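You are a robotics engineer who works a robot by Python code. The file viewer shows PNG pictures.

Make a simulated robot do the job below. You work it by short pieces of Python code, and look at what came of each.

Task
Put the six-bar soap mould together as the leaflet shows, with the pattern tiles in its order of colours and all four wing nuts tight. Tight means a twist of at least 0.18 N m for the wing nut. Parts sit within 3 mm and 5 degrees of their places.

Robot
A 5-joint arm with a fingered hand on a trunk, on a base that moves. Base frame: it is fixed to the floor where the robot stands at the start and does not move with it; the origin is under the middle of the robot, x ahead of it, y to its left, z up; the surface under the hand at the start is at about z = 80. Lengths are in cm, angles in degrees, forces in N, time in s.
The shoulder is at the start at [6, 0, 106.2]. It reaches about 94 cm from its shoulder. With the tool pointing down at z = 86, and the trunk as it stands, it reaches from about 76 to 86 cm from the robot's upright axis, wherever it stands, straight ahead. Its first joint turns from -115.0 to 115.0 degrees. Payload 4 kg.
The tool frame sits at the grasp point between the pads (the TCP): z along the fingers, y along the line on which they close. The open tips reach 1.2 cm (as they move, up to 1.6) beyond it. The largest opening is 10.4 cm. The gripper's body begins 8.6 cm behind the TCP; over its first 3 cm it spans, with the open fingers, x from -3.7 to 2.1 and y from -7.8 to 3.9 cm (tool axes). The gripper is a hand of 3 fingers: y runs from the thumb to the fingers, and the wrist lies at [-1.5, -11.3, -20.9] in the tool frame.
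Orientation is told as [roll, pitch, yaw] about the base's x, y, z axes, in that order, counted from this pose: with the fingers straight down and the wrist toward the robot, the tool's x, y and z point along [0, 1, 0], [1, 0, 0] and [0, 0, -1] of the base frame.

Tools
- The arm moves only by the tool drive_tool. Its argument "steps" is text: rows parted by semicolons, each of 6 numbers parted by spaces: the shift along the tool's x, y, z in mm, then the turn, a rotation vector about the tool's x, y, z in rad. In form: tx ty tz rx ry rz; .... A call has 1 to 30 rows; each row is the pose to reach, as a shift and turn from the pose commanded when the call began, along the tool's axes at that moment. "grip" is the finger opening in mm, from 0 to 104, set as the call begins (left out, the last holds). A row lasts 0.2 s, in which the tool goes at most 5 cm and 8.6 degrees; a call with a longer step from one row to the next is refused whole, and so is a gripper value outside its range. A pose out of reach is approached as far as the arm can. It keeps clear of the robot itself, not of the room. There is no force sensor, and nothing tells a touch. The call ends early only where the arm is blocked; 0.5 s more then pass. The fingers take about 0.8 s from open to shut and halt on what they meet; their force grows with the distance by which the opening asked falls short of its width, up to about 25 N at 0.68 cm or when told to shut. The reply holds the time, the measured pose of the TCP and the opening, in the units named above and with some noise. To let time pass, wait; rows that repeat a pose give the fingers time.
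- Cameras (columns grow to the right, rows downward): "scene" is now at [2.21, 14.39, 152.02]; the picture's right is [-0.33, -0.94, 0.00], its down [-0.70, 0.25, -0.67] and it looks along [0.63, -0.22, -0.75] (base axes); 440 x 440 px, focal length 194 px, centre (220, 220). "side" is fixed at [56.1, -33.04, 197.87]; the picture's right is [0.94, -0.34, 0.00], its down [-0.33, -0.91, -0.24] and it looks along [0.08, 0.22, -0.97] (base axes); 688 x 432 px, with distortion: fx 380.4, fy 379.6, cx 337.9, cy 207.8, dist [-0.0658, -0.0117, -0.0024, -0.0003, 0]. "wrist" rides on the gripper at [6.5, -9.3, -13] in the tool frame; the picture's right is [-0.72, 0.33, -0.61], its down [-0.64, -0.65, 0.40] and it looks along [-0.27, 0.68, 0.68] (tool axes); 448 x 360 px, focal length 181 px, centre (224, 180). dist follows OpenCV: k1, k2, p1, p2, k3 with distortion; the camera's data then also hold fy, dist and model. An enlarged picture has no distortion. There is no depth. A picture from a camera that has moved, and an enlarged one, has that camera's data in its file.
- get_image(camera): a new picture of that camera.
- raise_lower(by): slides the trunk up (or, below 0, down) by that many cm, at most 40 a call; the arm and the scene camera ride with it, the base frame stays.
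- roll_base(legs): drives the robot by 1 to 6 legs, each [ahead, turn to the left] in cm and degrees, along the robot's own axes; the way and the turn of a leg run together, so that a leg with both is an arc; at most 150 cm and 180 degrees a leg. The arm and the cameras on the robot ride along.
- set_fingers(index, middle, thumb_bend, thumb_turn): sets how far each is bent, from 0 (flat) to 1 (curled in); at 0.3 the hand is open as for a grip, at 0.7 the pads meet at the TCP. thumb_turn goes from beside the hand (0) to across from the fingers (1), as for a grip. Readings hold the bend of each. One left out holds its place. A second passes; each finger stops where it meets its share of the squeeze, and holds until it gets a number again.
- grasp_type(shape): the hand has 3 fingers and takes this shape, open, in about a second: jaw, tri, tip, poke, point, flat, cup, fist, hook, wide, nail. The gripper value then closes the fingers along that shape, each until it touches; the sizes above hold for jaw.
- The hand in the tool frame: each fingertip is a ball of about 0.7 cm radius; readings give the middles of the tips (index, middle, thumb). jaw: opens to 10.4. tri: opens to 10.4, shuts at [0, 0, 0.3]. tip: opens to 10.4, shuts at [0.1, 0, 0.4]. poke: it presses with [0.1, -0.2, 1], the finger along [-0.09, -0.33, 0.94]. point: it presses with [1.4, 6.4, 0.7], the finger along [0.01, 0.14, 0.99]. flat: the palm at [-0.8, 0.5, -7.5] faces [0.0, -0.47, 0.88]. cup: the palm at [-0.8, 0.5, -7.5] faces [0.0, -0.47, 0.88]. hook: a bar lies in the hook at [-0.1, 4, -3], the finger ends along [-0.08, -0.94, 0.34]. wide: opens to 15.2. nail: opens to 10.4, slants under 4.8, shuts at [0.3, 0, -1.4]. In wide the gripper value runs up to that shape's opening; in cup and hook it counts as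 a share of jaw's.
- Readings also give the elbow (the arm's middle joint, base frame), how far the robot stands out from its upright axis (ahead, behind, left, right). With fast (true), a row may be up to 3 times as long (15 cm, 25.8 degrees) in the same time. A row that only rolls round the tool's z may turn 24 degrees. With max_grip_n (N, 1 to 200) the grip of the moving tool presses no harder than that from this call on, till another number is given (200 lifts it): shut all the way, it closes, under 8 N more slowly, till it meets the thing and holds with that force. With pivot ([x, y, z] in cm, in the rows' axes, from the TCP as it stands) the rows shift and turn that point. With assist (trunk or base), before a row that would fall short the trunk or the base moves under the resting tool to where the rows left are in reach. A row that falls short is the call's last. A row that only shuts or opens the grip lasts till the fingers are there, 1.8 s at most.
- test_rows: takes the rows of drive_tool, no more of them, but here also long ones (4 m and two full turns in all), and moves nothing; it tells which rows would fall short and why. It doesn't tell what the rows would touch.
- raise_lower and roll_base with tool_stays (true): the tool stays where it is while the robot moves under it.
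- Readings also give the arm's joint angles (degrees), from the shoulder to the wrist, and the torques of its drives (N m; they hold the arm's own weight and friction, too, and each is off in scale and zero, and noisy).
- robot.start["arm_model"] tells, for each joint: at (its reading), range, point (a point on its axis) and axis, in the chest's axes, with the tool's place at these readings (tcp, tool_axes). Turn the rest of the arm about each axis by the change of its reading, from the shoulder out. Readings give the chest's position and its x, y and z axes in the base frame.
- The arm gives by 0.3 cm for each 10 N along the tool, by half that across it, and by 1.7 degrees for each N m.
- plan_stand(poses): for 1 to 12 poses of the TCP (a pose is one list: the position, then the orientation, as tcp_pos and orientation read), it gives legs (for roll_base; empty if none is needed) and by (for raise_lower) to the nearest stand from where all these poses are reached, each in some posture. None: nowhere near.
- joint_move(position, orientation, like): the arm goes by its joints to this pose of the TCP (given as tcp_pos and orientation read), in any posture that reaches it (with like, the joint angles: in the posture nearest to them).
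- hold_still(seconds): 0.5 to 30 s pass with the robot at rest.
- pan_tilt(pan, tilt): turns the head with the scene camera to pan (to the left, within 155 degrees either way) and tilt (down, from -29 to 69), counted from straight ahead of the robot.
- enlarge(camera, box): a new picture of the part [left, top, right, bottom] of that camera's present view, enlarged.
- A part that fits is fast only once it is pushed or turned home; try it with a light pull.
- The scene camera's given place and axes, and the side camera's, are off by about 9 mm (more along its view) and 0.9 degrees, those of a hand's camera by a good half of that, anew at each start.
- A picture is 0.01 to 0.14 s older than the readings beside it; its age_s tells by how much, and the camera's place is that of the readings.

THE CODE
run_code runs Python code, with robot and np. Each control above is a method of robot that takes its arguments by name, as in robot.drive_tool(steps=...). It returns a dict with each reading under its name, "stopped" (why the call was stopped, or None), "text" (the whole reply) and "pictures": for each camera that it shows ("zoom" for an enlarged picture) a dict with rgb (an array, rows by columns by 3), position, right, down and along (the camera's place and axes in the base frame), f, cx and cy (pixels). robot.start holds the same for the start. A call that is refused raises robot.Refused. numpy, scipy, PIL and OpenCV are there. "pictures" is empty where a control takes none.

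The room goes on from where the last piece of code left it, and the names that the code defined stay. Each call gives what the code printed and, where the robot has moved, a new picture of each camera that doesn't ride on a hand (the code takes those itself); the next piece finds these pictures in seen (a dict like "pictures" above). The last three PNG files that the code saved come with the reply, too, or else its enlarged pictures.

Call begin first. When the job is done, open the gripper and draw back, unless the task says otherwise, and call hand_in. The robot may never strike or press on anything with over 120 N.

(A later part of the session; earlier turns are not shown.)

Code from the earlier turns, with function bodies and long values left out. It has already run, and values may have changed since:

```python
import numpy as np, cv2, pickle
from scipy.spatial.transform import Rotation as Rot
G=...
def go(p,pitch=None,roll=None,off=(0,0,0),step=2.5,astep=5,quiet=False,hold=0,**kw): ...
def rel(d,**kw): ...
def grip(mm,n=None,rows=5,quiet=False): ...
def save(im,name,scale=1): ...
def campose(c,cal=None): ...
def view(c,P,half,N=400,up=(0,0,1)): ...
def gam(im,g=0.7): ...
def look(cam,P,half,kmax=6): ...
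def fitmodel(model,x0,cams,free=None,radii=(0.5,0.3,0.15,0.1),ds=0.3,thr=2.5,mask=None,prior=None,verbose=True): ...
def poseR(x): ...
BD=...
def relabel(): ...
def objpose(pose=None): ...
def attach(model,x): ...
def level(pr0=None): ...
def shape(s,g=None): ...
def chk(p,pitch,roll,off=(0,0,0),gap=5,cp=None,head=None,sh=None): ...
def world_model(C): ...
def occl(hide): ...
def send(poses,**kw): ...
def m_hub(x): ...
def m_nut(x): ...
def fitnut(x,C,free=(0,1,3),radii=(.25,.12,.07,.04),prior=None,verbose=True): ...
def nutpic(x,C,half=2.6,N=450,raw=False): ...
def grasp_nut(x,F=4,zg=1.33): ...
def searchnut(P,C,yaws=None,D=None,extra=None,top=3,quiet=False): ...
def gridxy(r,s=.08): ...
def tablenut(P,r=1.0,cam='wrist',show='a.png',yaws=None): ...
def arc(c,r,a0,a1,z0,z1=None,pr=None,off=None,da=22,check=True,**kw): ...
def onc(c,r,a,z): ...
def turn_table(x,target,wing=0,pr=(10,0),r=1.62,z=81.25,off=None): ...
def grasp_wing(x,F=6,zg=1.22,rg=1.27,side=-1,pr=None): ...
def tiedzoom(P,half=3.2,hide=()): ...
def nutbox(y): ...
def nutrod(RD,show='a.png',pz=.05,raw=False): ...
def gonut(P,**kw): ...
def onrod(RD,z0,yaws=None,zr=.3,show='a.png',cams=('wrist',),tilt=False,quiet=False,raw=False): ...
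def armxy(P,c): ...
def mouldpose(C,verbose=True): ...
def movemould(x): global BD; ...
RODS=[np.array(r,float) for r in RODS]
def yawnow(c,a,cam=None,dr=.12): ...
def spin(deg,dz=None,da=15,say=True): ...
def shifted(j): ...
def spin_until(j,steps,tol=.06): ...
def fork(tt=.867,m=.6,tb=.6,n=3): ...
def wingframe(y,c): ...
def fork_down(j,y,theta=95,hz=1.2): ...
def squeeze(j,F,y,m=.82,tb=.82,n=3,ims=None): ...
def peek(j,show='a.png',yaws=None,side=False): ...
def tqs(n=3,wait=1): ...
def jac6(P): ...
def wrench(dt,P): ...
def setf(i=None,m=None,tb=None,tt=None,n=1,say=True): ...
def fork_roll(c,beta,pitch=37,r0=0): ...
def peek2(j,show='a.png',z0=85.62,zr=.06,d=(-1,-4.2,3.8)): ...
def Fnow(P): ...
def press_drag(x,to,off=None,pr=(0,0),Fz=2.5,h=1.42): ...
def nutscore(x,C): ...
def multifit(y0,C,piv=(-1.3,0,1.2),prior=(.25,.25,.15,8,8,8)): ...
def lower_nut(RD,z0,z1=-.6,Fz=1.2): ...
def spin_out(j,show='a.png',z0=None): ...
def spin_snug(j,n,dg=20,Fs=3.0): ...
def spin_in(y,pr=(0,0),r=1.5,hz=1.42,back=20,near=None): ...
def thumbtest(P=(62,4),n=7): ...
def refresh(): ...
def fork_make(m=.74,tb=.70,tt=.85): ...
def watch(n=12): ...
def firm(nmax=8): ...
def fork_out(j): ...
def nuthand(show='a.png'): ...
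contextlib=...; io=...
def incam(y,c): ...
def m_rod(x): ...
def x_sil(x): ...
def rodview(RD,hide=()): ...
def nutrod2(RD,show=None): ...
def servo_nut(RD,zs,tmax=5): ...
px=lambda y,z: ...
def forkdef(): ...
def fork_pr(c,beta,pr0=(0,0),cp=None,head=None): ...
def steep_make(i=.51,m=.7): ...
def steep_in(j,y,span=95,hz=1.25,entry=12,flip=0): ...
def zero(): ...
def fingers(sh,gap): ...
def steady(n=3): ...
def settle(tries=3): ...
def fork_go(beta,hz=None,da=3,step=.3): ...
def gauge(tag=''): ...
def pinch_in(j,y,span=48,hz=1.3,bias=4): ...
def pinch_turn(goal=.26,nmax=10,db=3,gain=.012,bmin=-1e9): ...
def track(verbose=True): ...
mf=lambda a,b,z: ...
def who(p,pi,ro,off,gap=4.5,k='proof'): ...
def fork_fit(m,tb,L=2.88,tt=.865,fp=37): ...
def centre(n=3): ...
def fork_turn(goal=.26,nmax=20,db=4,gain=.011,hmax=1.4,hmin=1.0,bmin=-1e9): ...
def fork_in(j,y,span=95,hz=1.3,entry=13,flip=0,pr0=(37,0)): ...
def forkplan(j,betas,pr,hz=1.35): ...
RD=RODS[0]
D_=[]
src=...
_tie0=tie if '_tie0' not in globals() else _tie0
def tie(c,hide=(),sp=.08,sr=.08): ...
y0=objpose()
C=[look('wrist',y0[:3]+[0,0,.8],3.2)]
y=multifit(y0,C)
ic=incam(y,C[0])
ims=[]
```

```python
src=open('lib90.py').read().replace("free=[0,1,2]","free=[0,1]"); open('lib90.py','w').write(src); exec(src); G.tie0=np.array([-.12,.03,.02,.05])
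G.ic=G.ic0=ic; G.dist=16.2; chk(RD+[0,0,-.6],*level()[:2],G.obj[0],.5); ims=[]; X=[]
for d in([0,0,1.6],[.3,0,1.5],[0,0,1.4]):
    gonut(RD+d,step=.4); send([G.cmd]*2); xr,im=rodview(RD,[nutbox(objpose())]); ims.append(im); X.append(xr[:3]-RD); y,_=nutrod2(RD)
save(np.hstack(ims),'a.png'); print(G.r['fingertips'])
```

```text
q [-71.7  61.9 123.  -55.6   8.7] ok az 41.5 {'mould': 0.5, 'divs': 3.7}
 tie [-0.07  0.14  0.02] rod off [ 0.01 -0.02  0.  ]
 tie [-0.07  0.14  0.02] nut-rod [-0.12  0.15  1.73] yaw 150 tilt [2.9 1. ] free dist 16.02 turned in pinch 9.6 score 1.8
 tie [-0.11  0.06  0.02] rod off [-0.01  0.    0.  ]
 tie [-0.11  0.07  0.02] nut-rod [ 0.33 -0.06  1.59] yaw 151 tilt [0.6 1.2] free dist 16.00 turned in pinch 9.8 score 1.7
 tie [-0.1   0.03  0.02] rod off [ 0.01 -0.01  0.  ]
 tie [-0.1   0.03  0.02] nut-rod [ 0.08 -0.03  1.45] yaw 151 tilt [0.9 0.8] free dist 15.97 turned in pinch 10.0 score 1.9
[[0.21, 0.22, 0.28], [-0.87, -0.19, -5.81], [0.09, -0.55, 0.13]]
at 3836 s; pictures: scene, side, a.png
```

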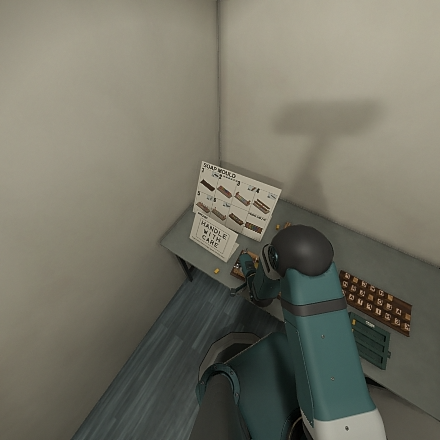

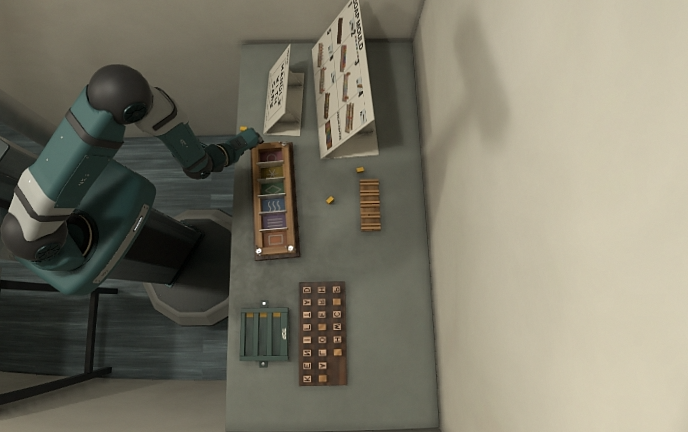

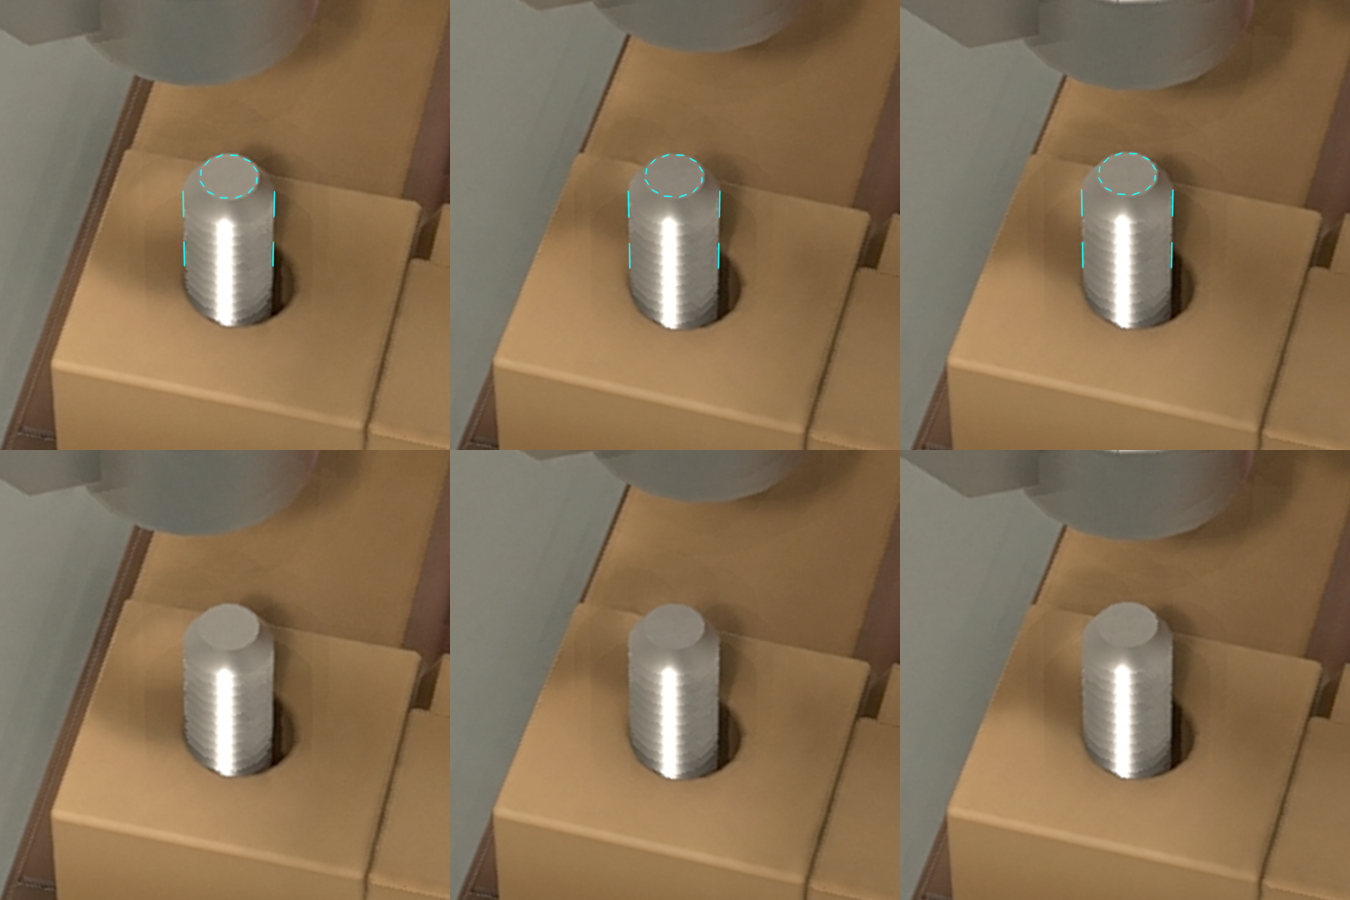

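```python
y0=objpose(); C=[look('wrist',y0[:3]+[0,0,.8],3.2)]; y=multifit(y0,C); ic=incam(y,C[0]); print(np.linalg.norm(ic[0])); save(nutpic(y,C,2.6,600,raw=True),'a.png')
```

```text
2.03 [ 39.61  34.04  88.37 153.93  -0.73  -2.97] pinch moved [ 0.12  0.01 -0.03]
2.01 [ 39.51  33.96  88.47 152.04  -0.31   0.97] pinch moved [ 0.03 -0.03  0.08]
1.97 [ 39.66  34.06  88.33 155.57  -0.46  -3.68] pinch moved [ 0.18  0.05 -0.07]
1.94 [ 39.45  33.93  88.53 141.88   0.11   1.73] pinch moved [-0.15 -0.24  0.15]
1.92 [ 39.44  33.92  88.54 141.65   0.2    1.67] pinch moved [-0.16 -0.25  0.16]
16.22282510400876
at 3836 s; pictures: a.png
```

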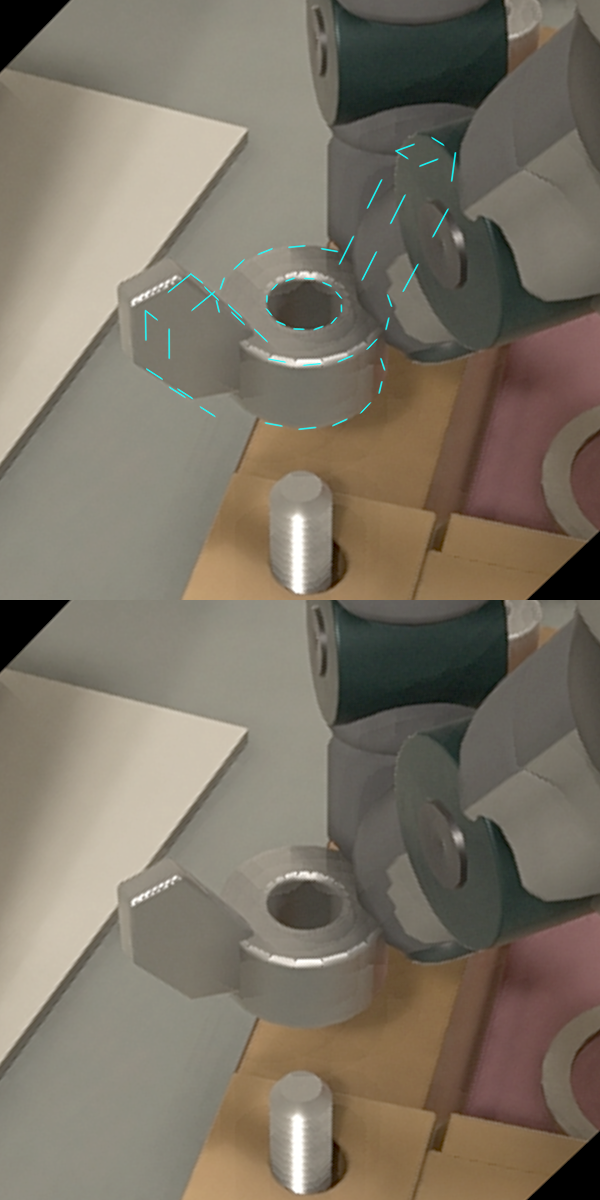

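```python
src='''
def fromcam(ic,c):
    C,Rc=campose(c); return np.r_[C+Rc@ic[0],Rot.from_matrix(Rc@ic[1]).as_euler('ZYX',degrees=True)]
def samecam(c,ref):
    c=dict(c); c['fix']=campose(ref); c.pop('_g',None); return c
'''
open('lib91.py','w').write(src); exec(src)
attach(m_nut,fromcam(G.ic0,C[0])); PICS=[]
for d in([0,0,1.5],[1.5,-3,2],[3,-1.5,2.5],[.5,-2,1.6],[-1.2,-2,1.6]):
    gonut(RD+d,step=1); send([G.cmd]); PICS.append(look('wrist',objpose()[:3]+[0,0,.8],3.2))
gonut(RD+[0,0,1.5],step=1); ref=PICS[0]; PS=[samecam(p,ref) for p in PICS]; y0=fromcam(G.ic0,ref); Cc=campose(ref)[0]; res=[]
for dist in(15.9,16.0,16.1,16.2,16.3,16.4):
    x=y0.copy(); x[:3]=Cc+(y0[:3]-Cc)*dist/np.linalg.norm(y0[:3]-Cc); x=fitnut(x,PS,free=(0,1,3,4,5),radii=(.1,.06,.04),verbose=False); x2=fitnut(x,PS,free=(0,1,2,3,4,5),radii=(.05,.04,.03),verbose=False)
    print('%.2f'%np.linalg.norm(x[:3]-Cc),'%.2f'%nutscore(x,PS),np.round(x[3:],1),'-> free %.2f %.2f'%(np.linalg.norm(x2[:3]-Cc),nutscore(x2,PS)),np.round(x2[3:],1)); res.append((nutscore(x2,PS),x2))
yb=max(res,key=lambda r:r[0])[1]; save(nutpic(yb,PS[:3],2.4,480),'a.png')
```

```text
15.91 1.92 [140.4  -0.8   0.2] -> free 16.24 1.94 [138.2  -0.2  -0.8]
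16.01 1.93 [139.7  -0.7  -0.3] -> free 16.24 1.89 [138.2  -0.2  -0.8]
16.12 1.70 [144.4  -1.5  -2.2] -> free 16.27 1.87 [145.4  -1.7  -1.5]
16.22 1.82 [143.9  -1.4  -2.8] -> free 16.30 1.84 [145.5  -1.5  -2. ]
16.33 1.88 [143.5  -1.1  -3.3] -> free 16.34 1.86 [145.1  -1.4  -2.4]
16.44 1.82 [143.   -0.9  -4. ] -> free 16.39 1.80 [144.   -1.2  -3.2]
at 3843 s; pictures: scene, side, a.png
```

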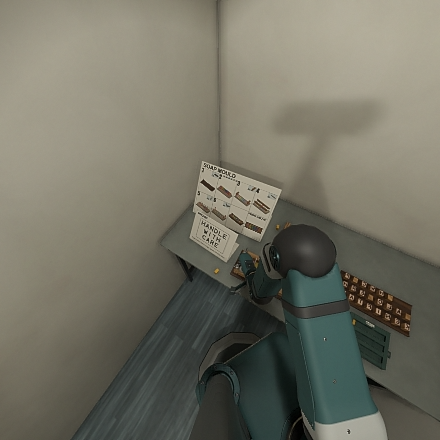

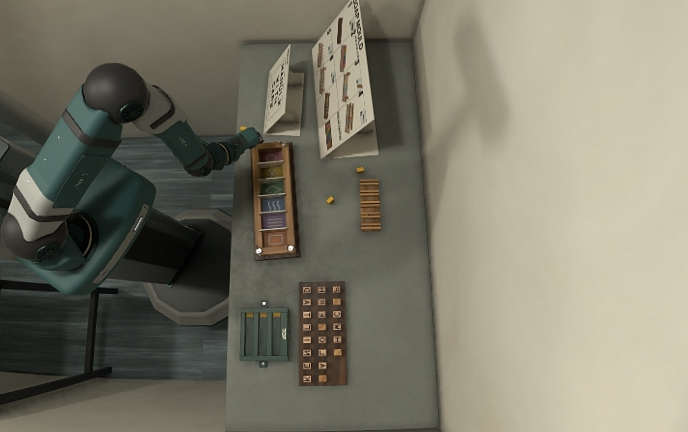

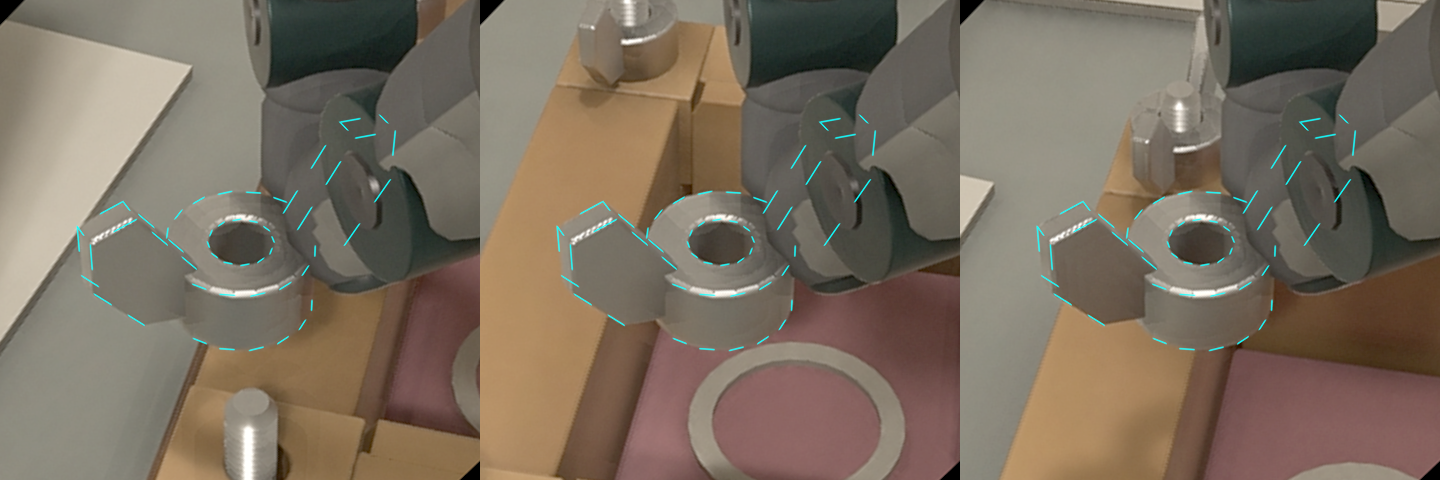

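```python
G.ic=G.ic0=incam(yb,ref); G.dist=16.24
src=open('lib77.py').read().replace("radii=(.12,.07,.04),prior=[.2,.2,.1,5,5,5]","radii=(.07,.05,.04),prior=[.1,.1,.05,3,3,3]"); open('lib77.py','w').write(src); exec(src)
attach(m_nut,fromcam(G.ic0,look('wrist',RD,3))); y,_=nutrod2(RD); relabel(); gonut(RD+[0,0,.8],step=.3); send([G.cmd]); y,_=nutrod2(RD); G.ic0=G.ic
y=servo_nut(RD,[.5,.3,.15,.05,-.05,-.15,-.25,-.35,-.45,-.55],tmax=4)
```

```text
tie [-0.11  0.03  0.02] nut-rod [-0.08  0.11  1.64] yaw 138 tilt [-0.5 -1. ] free dist 16.26 turned in pinch 0.8 score 2.1
 tie [-0.14  0.01  0.02] nut-rod [-0.    0.01  0.75] yaw 139 tilt [0.9 0.2] free dist 16.18 turned in pinch 1.2 score 1.8
 tie [-0.1   0.02  0.02] nut-rod [ 0.03 -0.03  0.46] yaw 141 tilt [0.7 0.2] free dist 16.16 turned in pinch 1.2 score 2.0
 tie [-0.08 -0.01  0.02] nut-rod [ 0.11 -0.01  0.36] yaw 140 tilt [0.3 0.2] free dist 16.16 turned in pinch 0.9 score 2.0
 tie [-0.13  0.07  0.02] nut-rod [-0.01  0.09  0.14] yaw 140 tilt [-0.2  0.6] free dist 16.20 turned in pinch 1.1 score 1.9
 tie [-0.17  0.03  0.02] nut-rod [-0.08 -0.03  0.04] yaw 142 tilt [1.8 0.6] free dist 16.14 turned in pinch 2.4 score 2.0
 tie [-0.17  0.01  0.02] nut-rod [-0.07 -0.01 -0.16] yaw 143 tilt [3.5 0.8] free dist 16.04 turned in pinch 4.4 score 2.0
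caught
at 3849 s; pictures: scene, side, a.png
```

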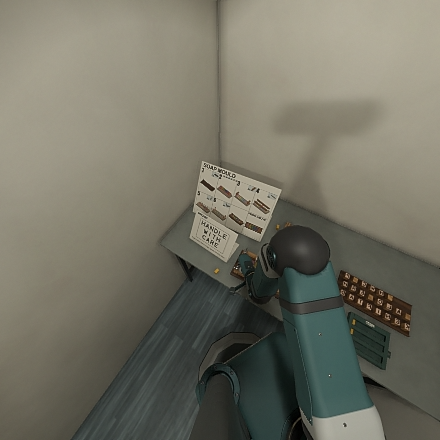

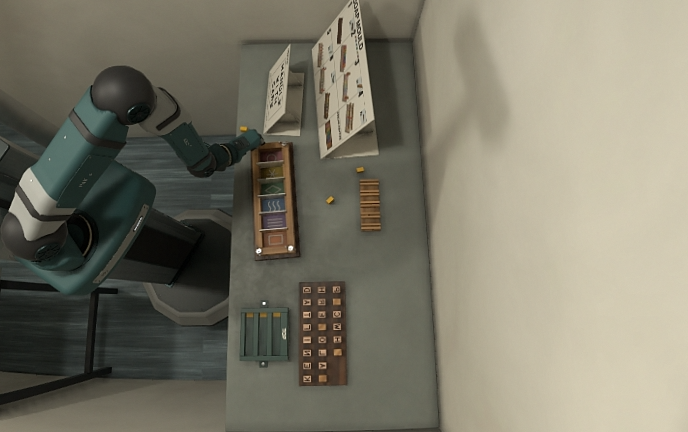

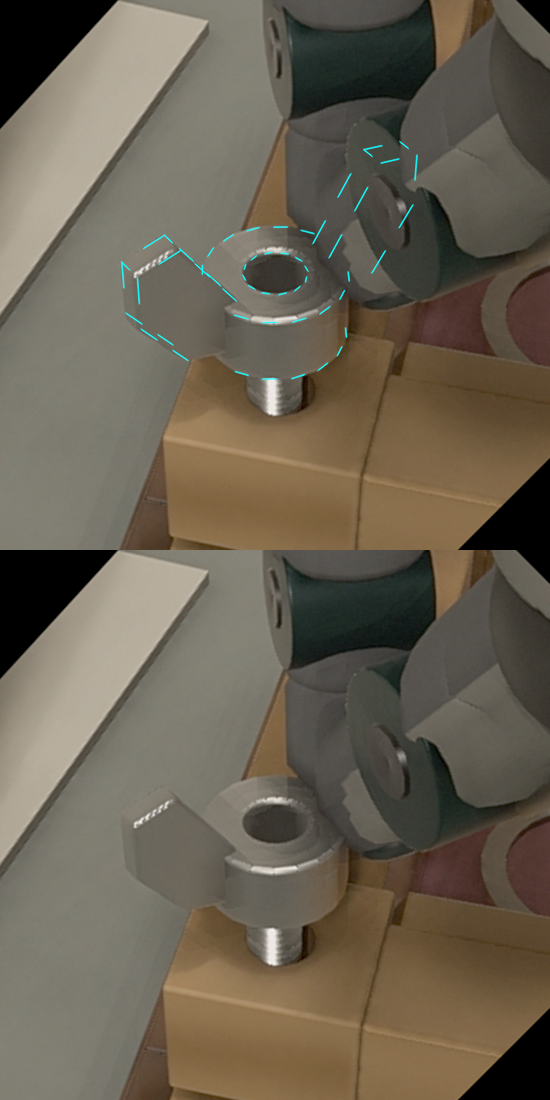

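```python
src='''
def nutpatch(c,N=400,half=2.0): return gam(view(samecam(c,ref),yb[:3]+[0,0,.8],half,N,up=(0,0,1))['rgb'],.7)
def nutmoved(c,c0):
    a=cv2.cvtColor(nutpatch(c0),cv2.COLOR_RGB2GRAY).astype(np.float32); b=cv2.cvtColor(nutpatch(c),cv2.COLOR_RGB2GRAY).astype(np.float32); out=[]
    for x0,y0,x1,y1 in((25,150,100,225),(160,160,245,235),(140,225,270,290)):
        r=cv2.matchTemplate(b[max(0,y0-25):y1+25,max(0,x0-24):x1+24],a[y0:y1,x0:x1],cv2.TM_CCOEFF_NORMED); j,i=np.unravel_index(r.argmax(),r.shape); out.append(((i-24)/100,(j-25)/100,round(float(r.max()),2)))
    return out
'''
open('lib92.py','w').write(src); exec(src)
now=look('wrist',objpose()[:3]+[0,0,.8],3.2); print(nutmoved(PICS[3],PICS[0]),nutmoved(now,PICS[0]),G.r['fingertips']); save(np.hstack([nutpatch(PICS[0]),nutpatch(now)]),'a.png')
```

```text
[(np.float64(-0.04), np.float64(0.01), 0.52), (np.float64(0.0), np.float64(0.0), 1.0), (np.float64(-0.01), np.float64(0.0), 0.99)] [(np.float64(0.12), np.float64(0.02), 0.55), (np.float64(0.06), np.float64(0.04), 0.95), (np.float64(0.08), np.float64(0.0), 0.94)] [[0.21, 0.22, 0.28], [-0.87, -0.19, -5.81], [0.07, -0.41, 0.08]]
at 3849 s; pictures: a.png
```

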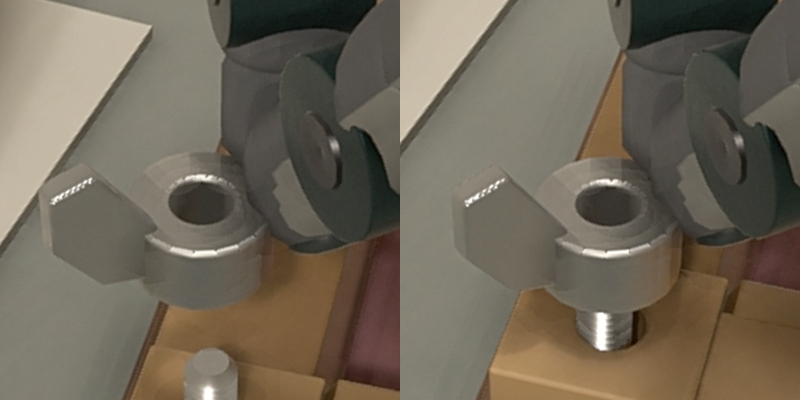

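```python
src='''
def nudge(d,c0):
    rel(d,quiet=True); send([G.cmd]); c=look('wrist',objpose()[:3]+[0,0,.8],3.2); m=nutmoved(c,c0); print(d,np.round(objpose()[:3]-RD,2),[(float(a),float(b)) for a,b,_ in m[1:]]); return c,np.array(m)[1:,:2].mean(0)
'''
open('lib93.py','w').write(src); exec(src)
c1,m=nudge([-.12,-.04,0],now); c2,m=nudge([0,0,-.08],c1); ims=[nutpatch(c1),nutpatch(c2)]
if abs(m).max()<.035:
    c3,m=nudge([0,0,-.1],c1); ims.append(nutpatch(c3))
save(np.hstack(ims),'a.png')
```

```text
[-0.12, -0.04, 0] [-0.07 -0.   -0.01] [(0.0, 0.01), (-0.01, 0.03)]
[0, 0, -0.08] [-0.16 -0.08 -0.14] [(-0.01, -0.01), (-0.01, -0.01)]
[0, 0, -0.1] [-0.2  -0.1  -0.33] [(0.0, 0.0), (0.0, 0.01)]
at 3851 s; pictures: scene, side, a.png
```

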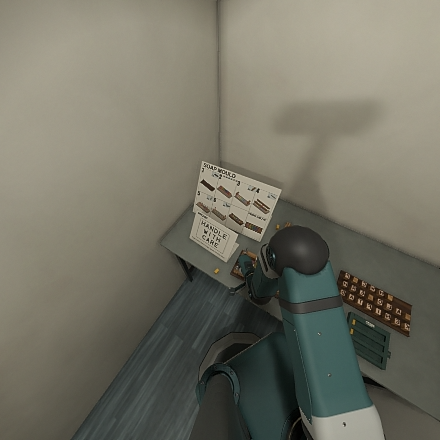

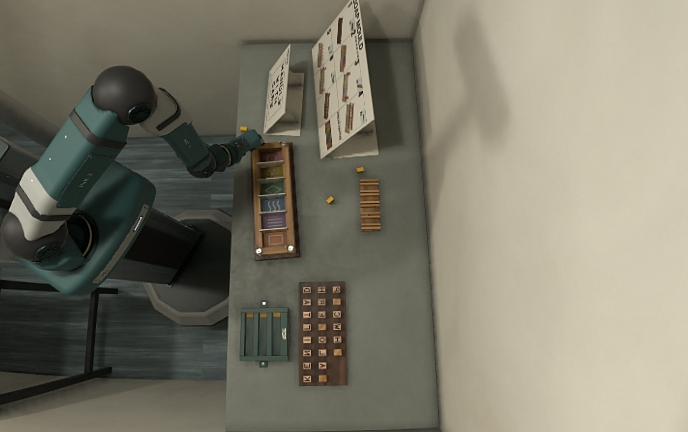

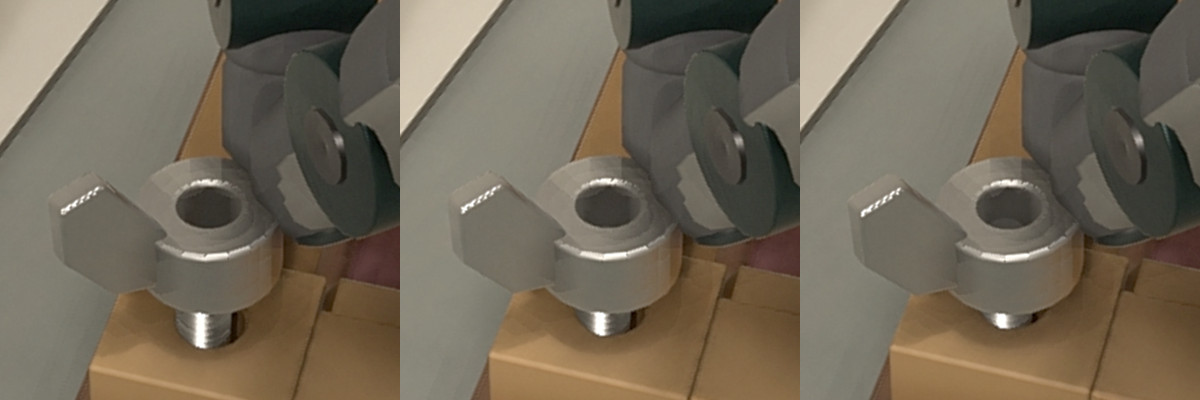

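```python
import os,glob,re
fs=sorted(glob.glob('lib*.py'),key=lambda s:int(re.findall(r'\d+',s)[0]) if re.findall(r'\d+',s) else -1)
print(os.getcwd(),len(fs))
import ast
SRC={}
for f in fs:
    t=open(f).read()
    try:
        for nd in ast.parse(t).body:
            if isinstance(nd,ast.FunctionDef): SRC[nd.name]=(f,ast.get_source_segment(t,nd))
    except Exception as e: print(f,e)
def src(*ns):
    for n in ns:
        print('#',n,SRC.get(n,('-',''))[0]); print(SRC.get(n,('','none'))[1])
src('nudge','peek2','spin','spin_in','spin_until','spin_snug','spin_out','onc','armxy','shifted','tiedzoom')
```

```text
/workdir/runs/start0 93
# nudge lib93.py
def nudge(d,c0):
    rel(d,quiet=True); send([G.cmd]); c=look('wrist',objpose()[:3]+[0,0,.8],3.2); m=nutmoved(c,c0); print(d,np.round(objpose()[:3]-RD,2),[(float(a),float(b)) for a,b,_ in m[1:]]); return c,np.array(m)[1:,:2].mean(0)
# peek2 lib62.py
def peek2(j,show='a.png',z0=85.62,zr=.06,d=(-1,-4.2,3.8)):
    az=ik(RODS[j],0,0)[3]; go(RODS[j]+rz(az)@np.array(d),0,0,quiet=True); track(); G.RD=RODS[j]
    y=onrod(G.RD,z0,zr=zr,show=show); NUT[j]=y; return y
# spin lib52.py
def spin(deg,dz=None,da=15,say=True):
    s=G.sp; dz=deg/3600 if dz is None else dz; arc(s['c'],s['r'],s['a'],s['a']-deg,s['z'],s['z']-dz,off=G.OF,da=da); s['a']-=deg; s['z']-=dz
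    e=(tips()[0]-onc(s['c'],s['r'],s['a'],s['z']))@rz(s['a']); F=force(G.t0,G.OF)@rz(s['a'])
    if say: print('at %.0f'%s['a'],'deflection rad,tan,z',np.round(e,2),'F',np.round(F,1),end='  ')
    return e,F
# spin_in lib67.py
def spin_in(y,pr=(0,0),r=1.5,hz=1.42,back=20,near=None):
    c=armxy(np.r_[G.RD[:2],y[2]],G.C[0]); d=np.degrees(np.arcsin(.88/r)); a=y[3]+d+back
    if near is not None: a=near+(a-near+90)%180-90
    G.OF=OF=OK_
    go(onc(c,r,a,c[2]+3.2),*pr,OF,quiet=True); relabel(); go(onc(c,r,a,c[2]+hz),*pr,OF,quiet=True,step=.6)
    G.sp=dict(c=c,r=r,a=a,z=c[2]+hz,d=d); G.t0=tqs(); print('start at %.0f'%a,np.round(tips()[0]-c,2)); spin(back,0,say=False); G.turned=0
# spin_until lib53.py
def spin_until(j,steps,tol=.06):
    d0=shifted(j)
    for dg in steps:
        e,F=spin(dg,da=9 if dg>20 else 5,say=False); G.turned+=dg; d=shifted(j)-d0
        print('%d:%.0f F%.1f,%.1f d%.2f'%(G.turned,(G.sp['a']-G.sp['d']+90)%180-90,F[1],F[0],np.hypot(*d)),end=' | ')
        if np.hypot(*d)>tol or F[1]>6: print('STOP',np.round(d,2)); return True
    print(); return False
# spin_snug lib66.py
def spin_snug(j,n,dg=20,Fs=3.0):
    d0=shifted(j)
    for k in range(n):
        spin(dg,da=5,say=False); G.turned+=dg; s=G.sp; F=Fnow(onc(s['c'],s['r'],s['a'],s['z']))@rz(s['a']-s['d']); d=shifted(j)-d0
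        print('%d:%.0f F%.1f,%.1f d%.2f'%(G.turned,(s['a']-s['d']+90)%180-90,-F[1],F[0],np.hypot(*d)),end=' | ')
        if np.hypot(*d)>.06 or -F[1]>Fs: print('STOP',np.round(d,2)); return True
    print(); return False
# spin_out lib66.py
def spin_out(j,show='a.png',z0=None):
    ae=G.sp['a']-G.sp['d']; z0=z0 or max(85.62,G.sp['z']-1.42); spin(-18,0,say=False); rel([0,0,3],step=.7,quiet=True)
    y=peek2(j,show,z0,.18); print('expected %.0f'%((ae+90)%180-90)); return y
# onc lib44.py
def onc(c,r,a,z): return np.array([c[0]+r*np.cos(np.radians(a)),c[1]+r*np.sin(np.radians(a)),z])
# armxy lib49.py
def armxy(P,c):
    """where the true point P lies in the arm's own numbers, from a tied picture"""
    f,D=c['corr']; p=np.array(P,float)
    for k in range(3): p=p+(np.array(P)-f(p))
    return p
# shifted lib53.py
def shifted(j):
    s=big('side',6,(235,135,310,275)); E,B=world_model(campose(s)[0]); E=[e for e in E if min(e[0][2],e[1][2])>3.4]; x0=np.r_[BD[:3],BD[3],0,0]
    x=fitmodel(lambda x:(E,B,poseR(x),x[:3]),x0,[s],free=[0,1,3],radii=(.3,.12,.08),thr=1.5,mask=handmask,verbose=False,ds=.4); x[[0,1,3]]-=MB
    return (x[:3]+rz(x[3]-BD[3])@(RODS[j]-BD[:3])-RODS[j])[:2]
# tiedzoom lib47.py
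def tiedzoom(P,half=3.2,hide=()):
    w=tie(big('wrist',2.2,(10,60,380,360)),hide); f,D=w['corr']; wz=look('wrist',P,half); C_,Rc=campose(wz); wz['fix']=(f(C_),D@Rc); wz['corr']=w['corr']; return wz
at 3851 s; pictures: none, as the robot has not moved
```

```python
c0=look('wrist',objpose()[:3]+[0,0,.8],3.2)
c1,m=nudge([0,0,-.1],c0)
print(objpose(), G.r['finger_gap'], G.pr)
save(c1['rgb'],'a.png')
```

```text
[0, 0, -0.1] [-0.18 -0.04 -0.4 ] [(0.01, 0.01), (0.01, 0.01)]
[ 39.23  34.01  86.54 143.1   -2.32   2.63] 0.02 (-12.757159543159322, 8.045763412930047)
at 3852 s; pictures: scene, side, a.png
```

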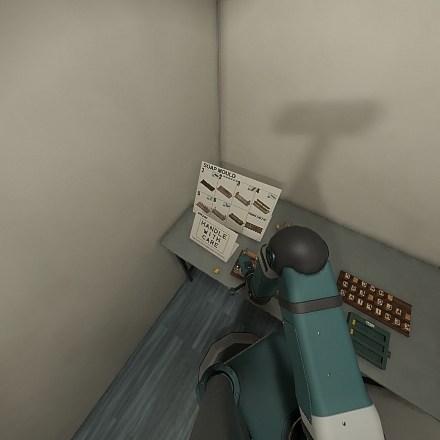

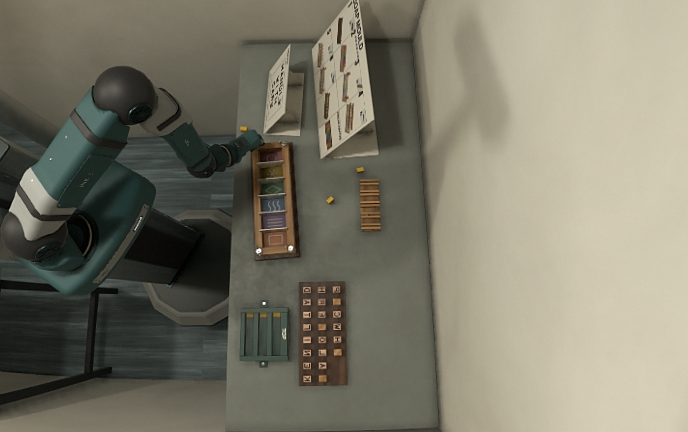

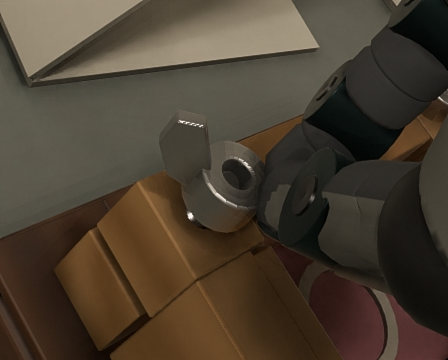

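```python
c1,m=nudge([0,0,-.12],c1)
if np.hypot(*m)<.06:
    grip(16,6,rows=6)
    c2=look('wrist',RODS[0]+[0,0,-.3],3.2)
    save(np.hstack([c1['rgb'],c2['rgb']]),'a.png')
else: save(c1['rgb'],'a.png')
```

```text
[0, 0, -0.12] [-0.21 -0.03 -0.56] [(0.0, 0.0), (0.0, 0.0)]
grip 1.71 [0.63, 0.93, 0.63, 1.0] [[0.01, 1.58, 0.39], [-0.89, -0.46, -4.73], [0.0, -1.72, 0.29]]
at 3855 s; pictures: scene, side, a.png
```

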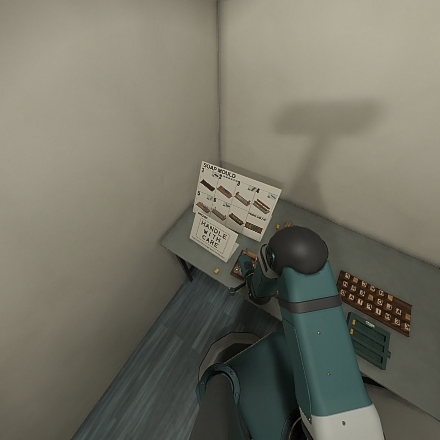

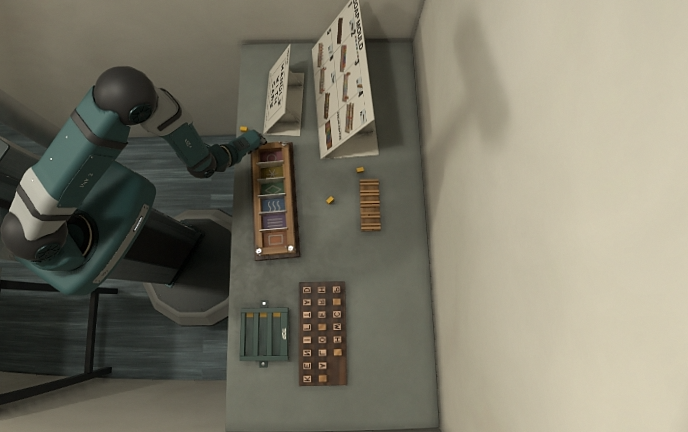

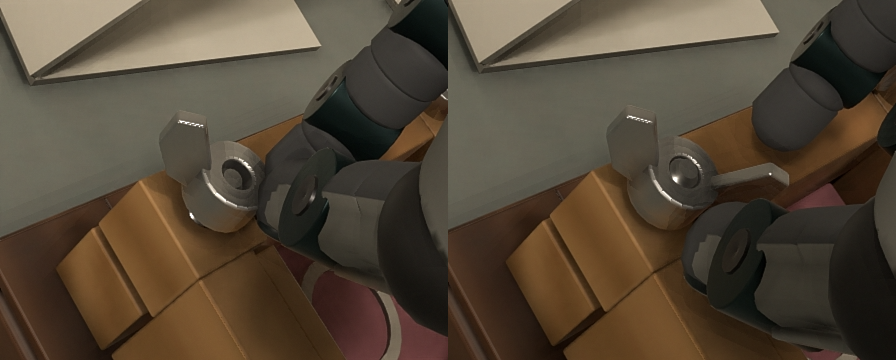

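```python
rel([0,0,3],step=.6,quiet=True)
G.minclear=.3
go(RODS[0]+[-1.5,-3,5],0,0)
shape('poke')
y=peek2(0,z0=86.1,zr=.3)
ENG0=y[3]; print(y,RODS[0],BD)
```

```text
go tcp [37.73 31.03 91.89] q [-72.5  48.  128.5 -33.7   0. ] az 42.3 gap 1.71 err [-0.17 -0.01 -0.05] rot [ 0.1 -0.1  0.1] tq [  0.2 -13.1  -3.3  -0.6   0. ]
n 881 mould step [0. 0. 0.] total [-1.02  0.04  2.03]
 tie [-0.07  0.02  0.02] search: score 3.40, best other yaw 1.72
nut: foot over wall 0.52 yaw -39.7 off [-0.11 -0.08] tilt  3860.5
[ 39.29  33.96  86.14 -39.7    0.     0.  ] [39.4  34.04 86.94] [45.39 17.6  82.02  3.92  0.    0.   13.58 37.78  7.59  5.1   5.3   4.75 16.8 ]
at 3861 s; pictures: scene, side, a.png
```

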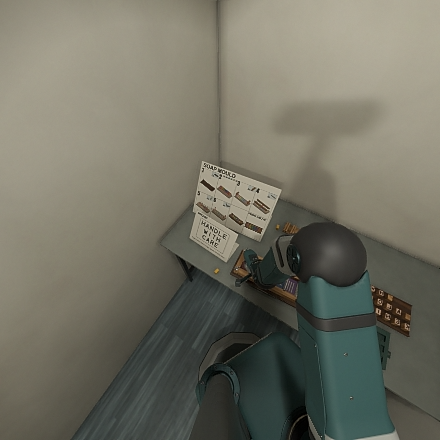

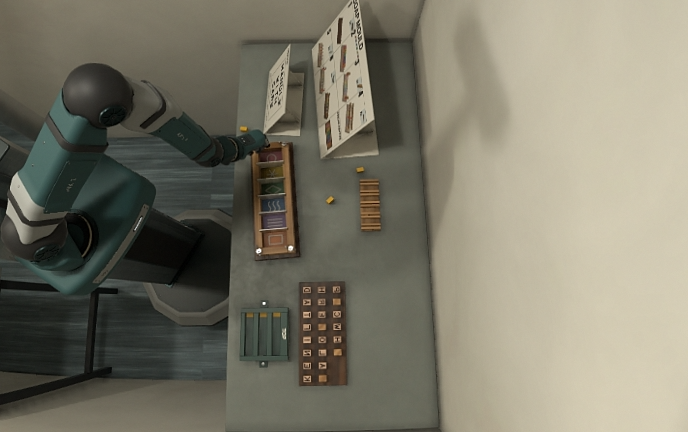

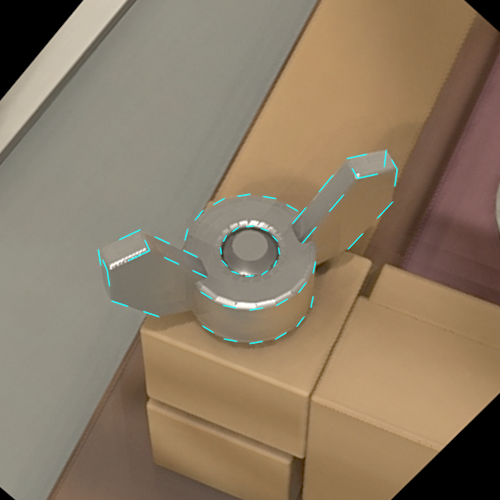

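```python
G.minclear=-.15
spin_in(y)
st=spin_until(0,[90]*8)
```

```text
start at 16 [1.24 0.48 1.36]
90:50 F3.2,-0.7 d0.01 | 180:-40 F2.3,0.8 d0.00 | 270:50 F1.6,-0.3 d0.00 | 360:-40 F2.1,0.3 d0.00 | 450:50 F2.9,0.1 d0.00 | 540:-40 F1.1,0.8 d0.00 | 630:50 F-0.0,1.7 d0.00 | 720:-40 F0.9,-0.7 d0.00 |
at 3884 s; pictures: scene, side, 7678_zoom.png, 7679_zoom.png, 7680_zoom.png
```

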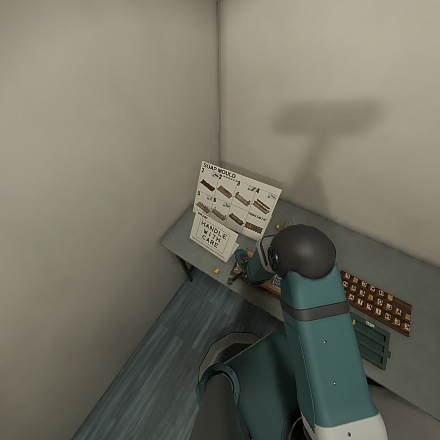

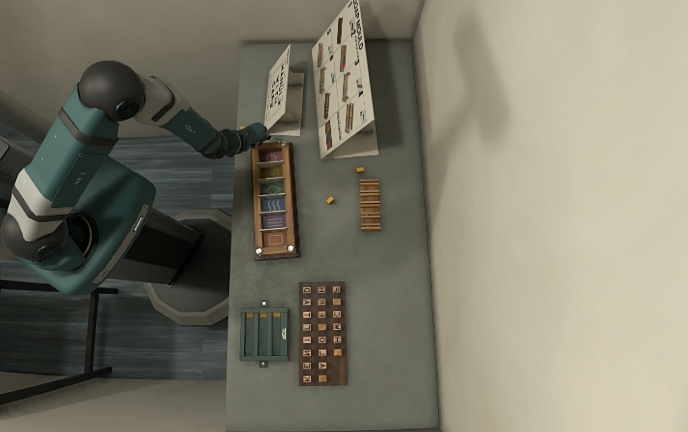

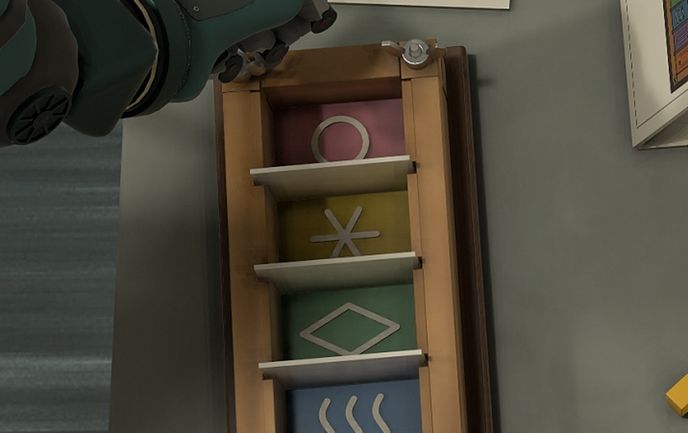

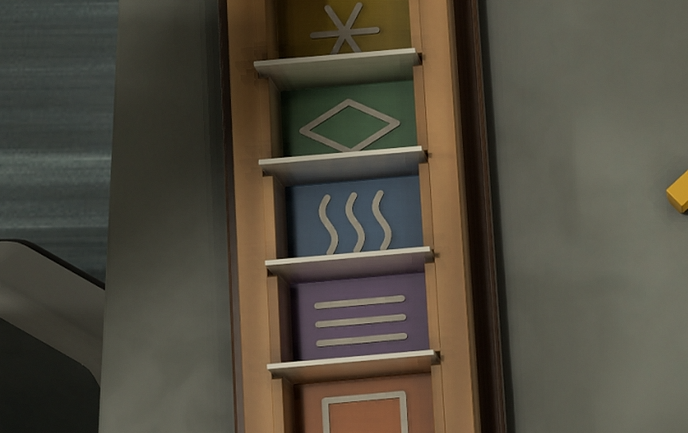

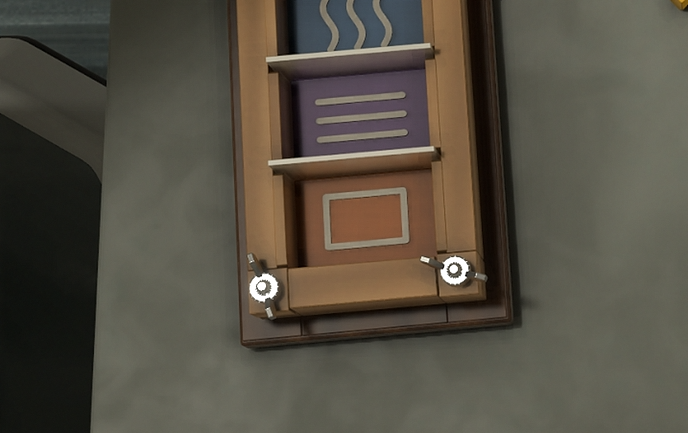

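```python
st=spin_until(0,[90]*7)
if not st:
    st=spin_snug(0,9,dg=18,Fs=4.8)
c=look('wrist',RODS[0]+[0,0,-.6],3.2); save(c['rgb'],'a.png')
```

```text
810:50 F1.4,-0.7 d0.00 | 900:-40 F3.0,1.2 d0.00 | 990:50 F1.0,-0.3 d0.01 | 1080:-40 F2.5,0.1 d0.01 | 1170:50 F4.2,-1.8 d0.01 | 1260:-40 F3.8,1.6 d0.01 | 1350:50 F2.4,-0.3 d0.01 | 
1368:32 F1.2,2.0 d0.00 | 1386:14 F2.9,-1.9 d0.00 | 1404:-4 F1.9,0.2 d0.00 | 1422:-22 F1.7,1.2 d0.00 | 1440:-40 F2.1,1.3 d0.00 | 1458:-58 F3.6,1.7 d0.00 | 1476:-76 F5.0,3.8 d0.01 | STOP [-0. -0.]
at 3918 s; pictures: scene, side, a.png
```

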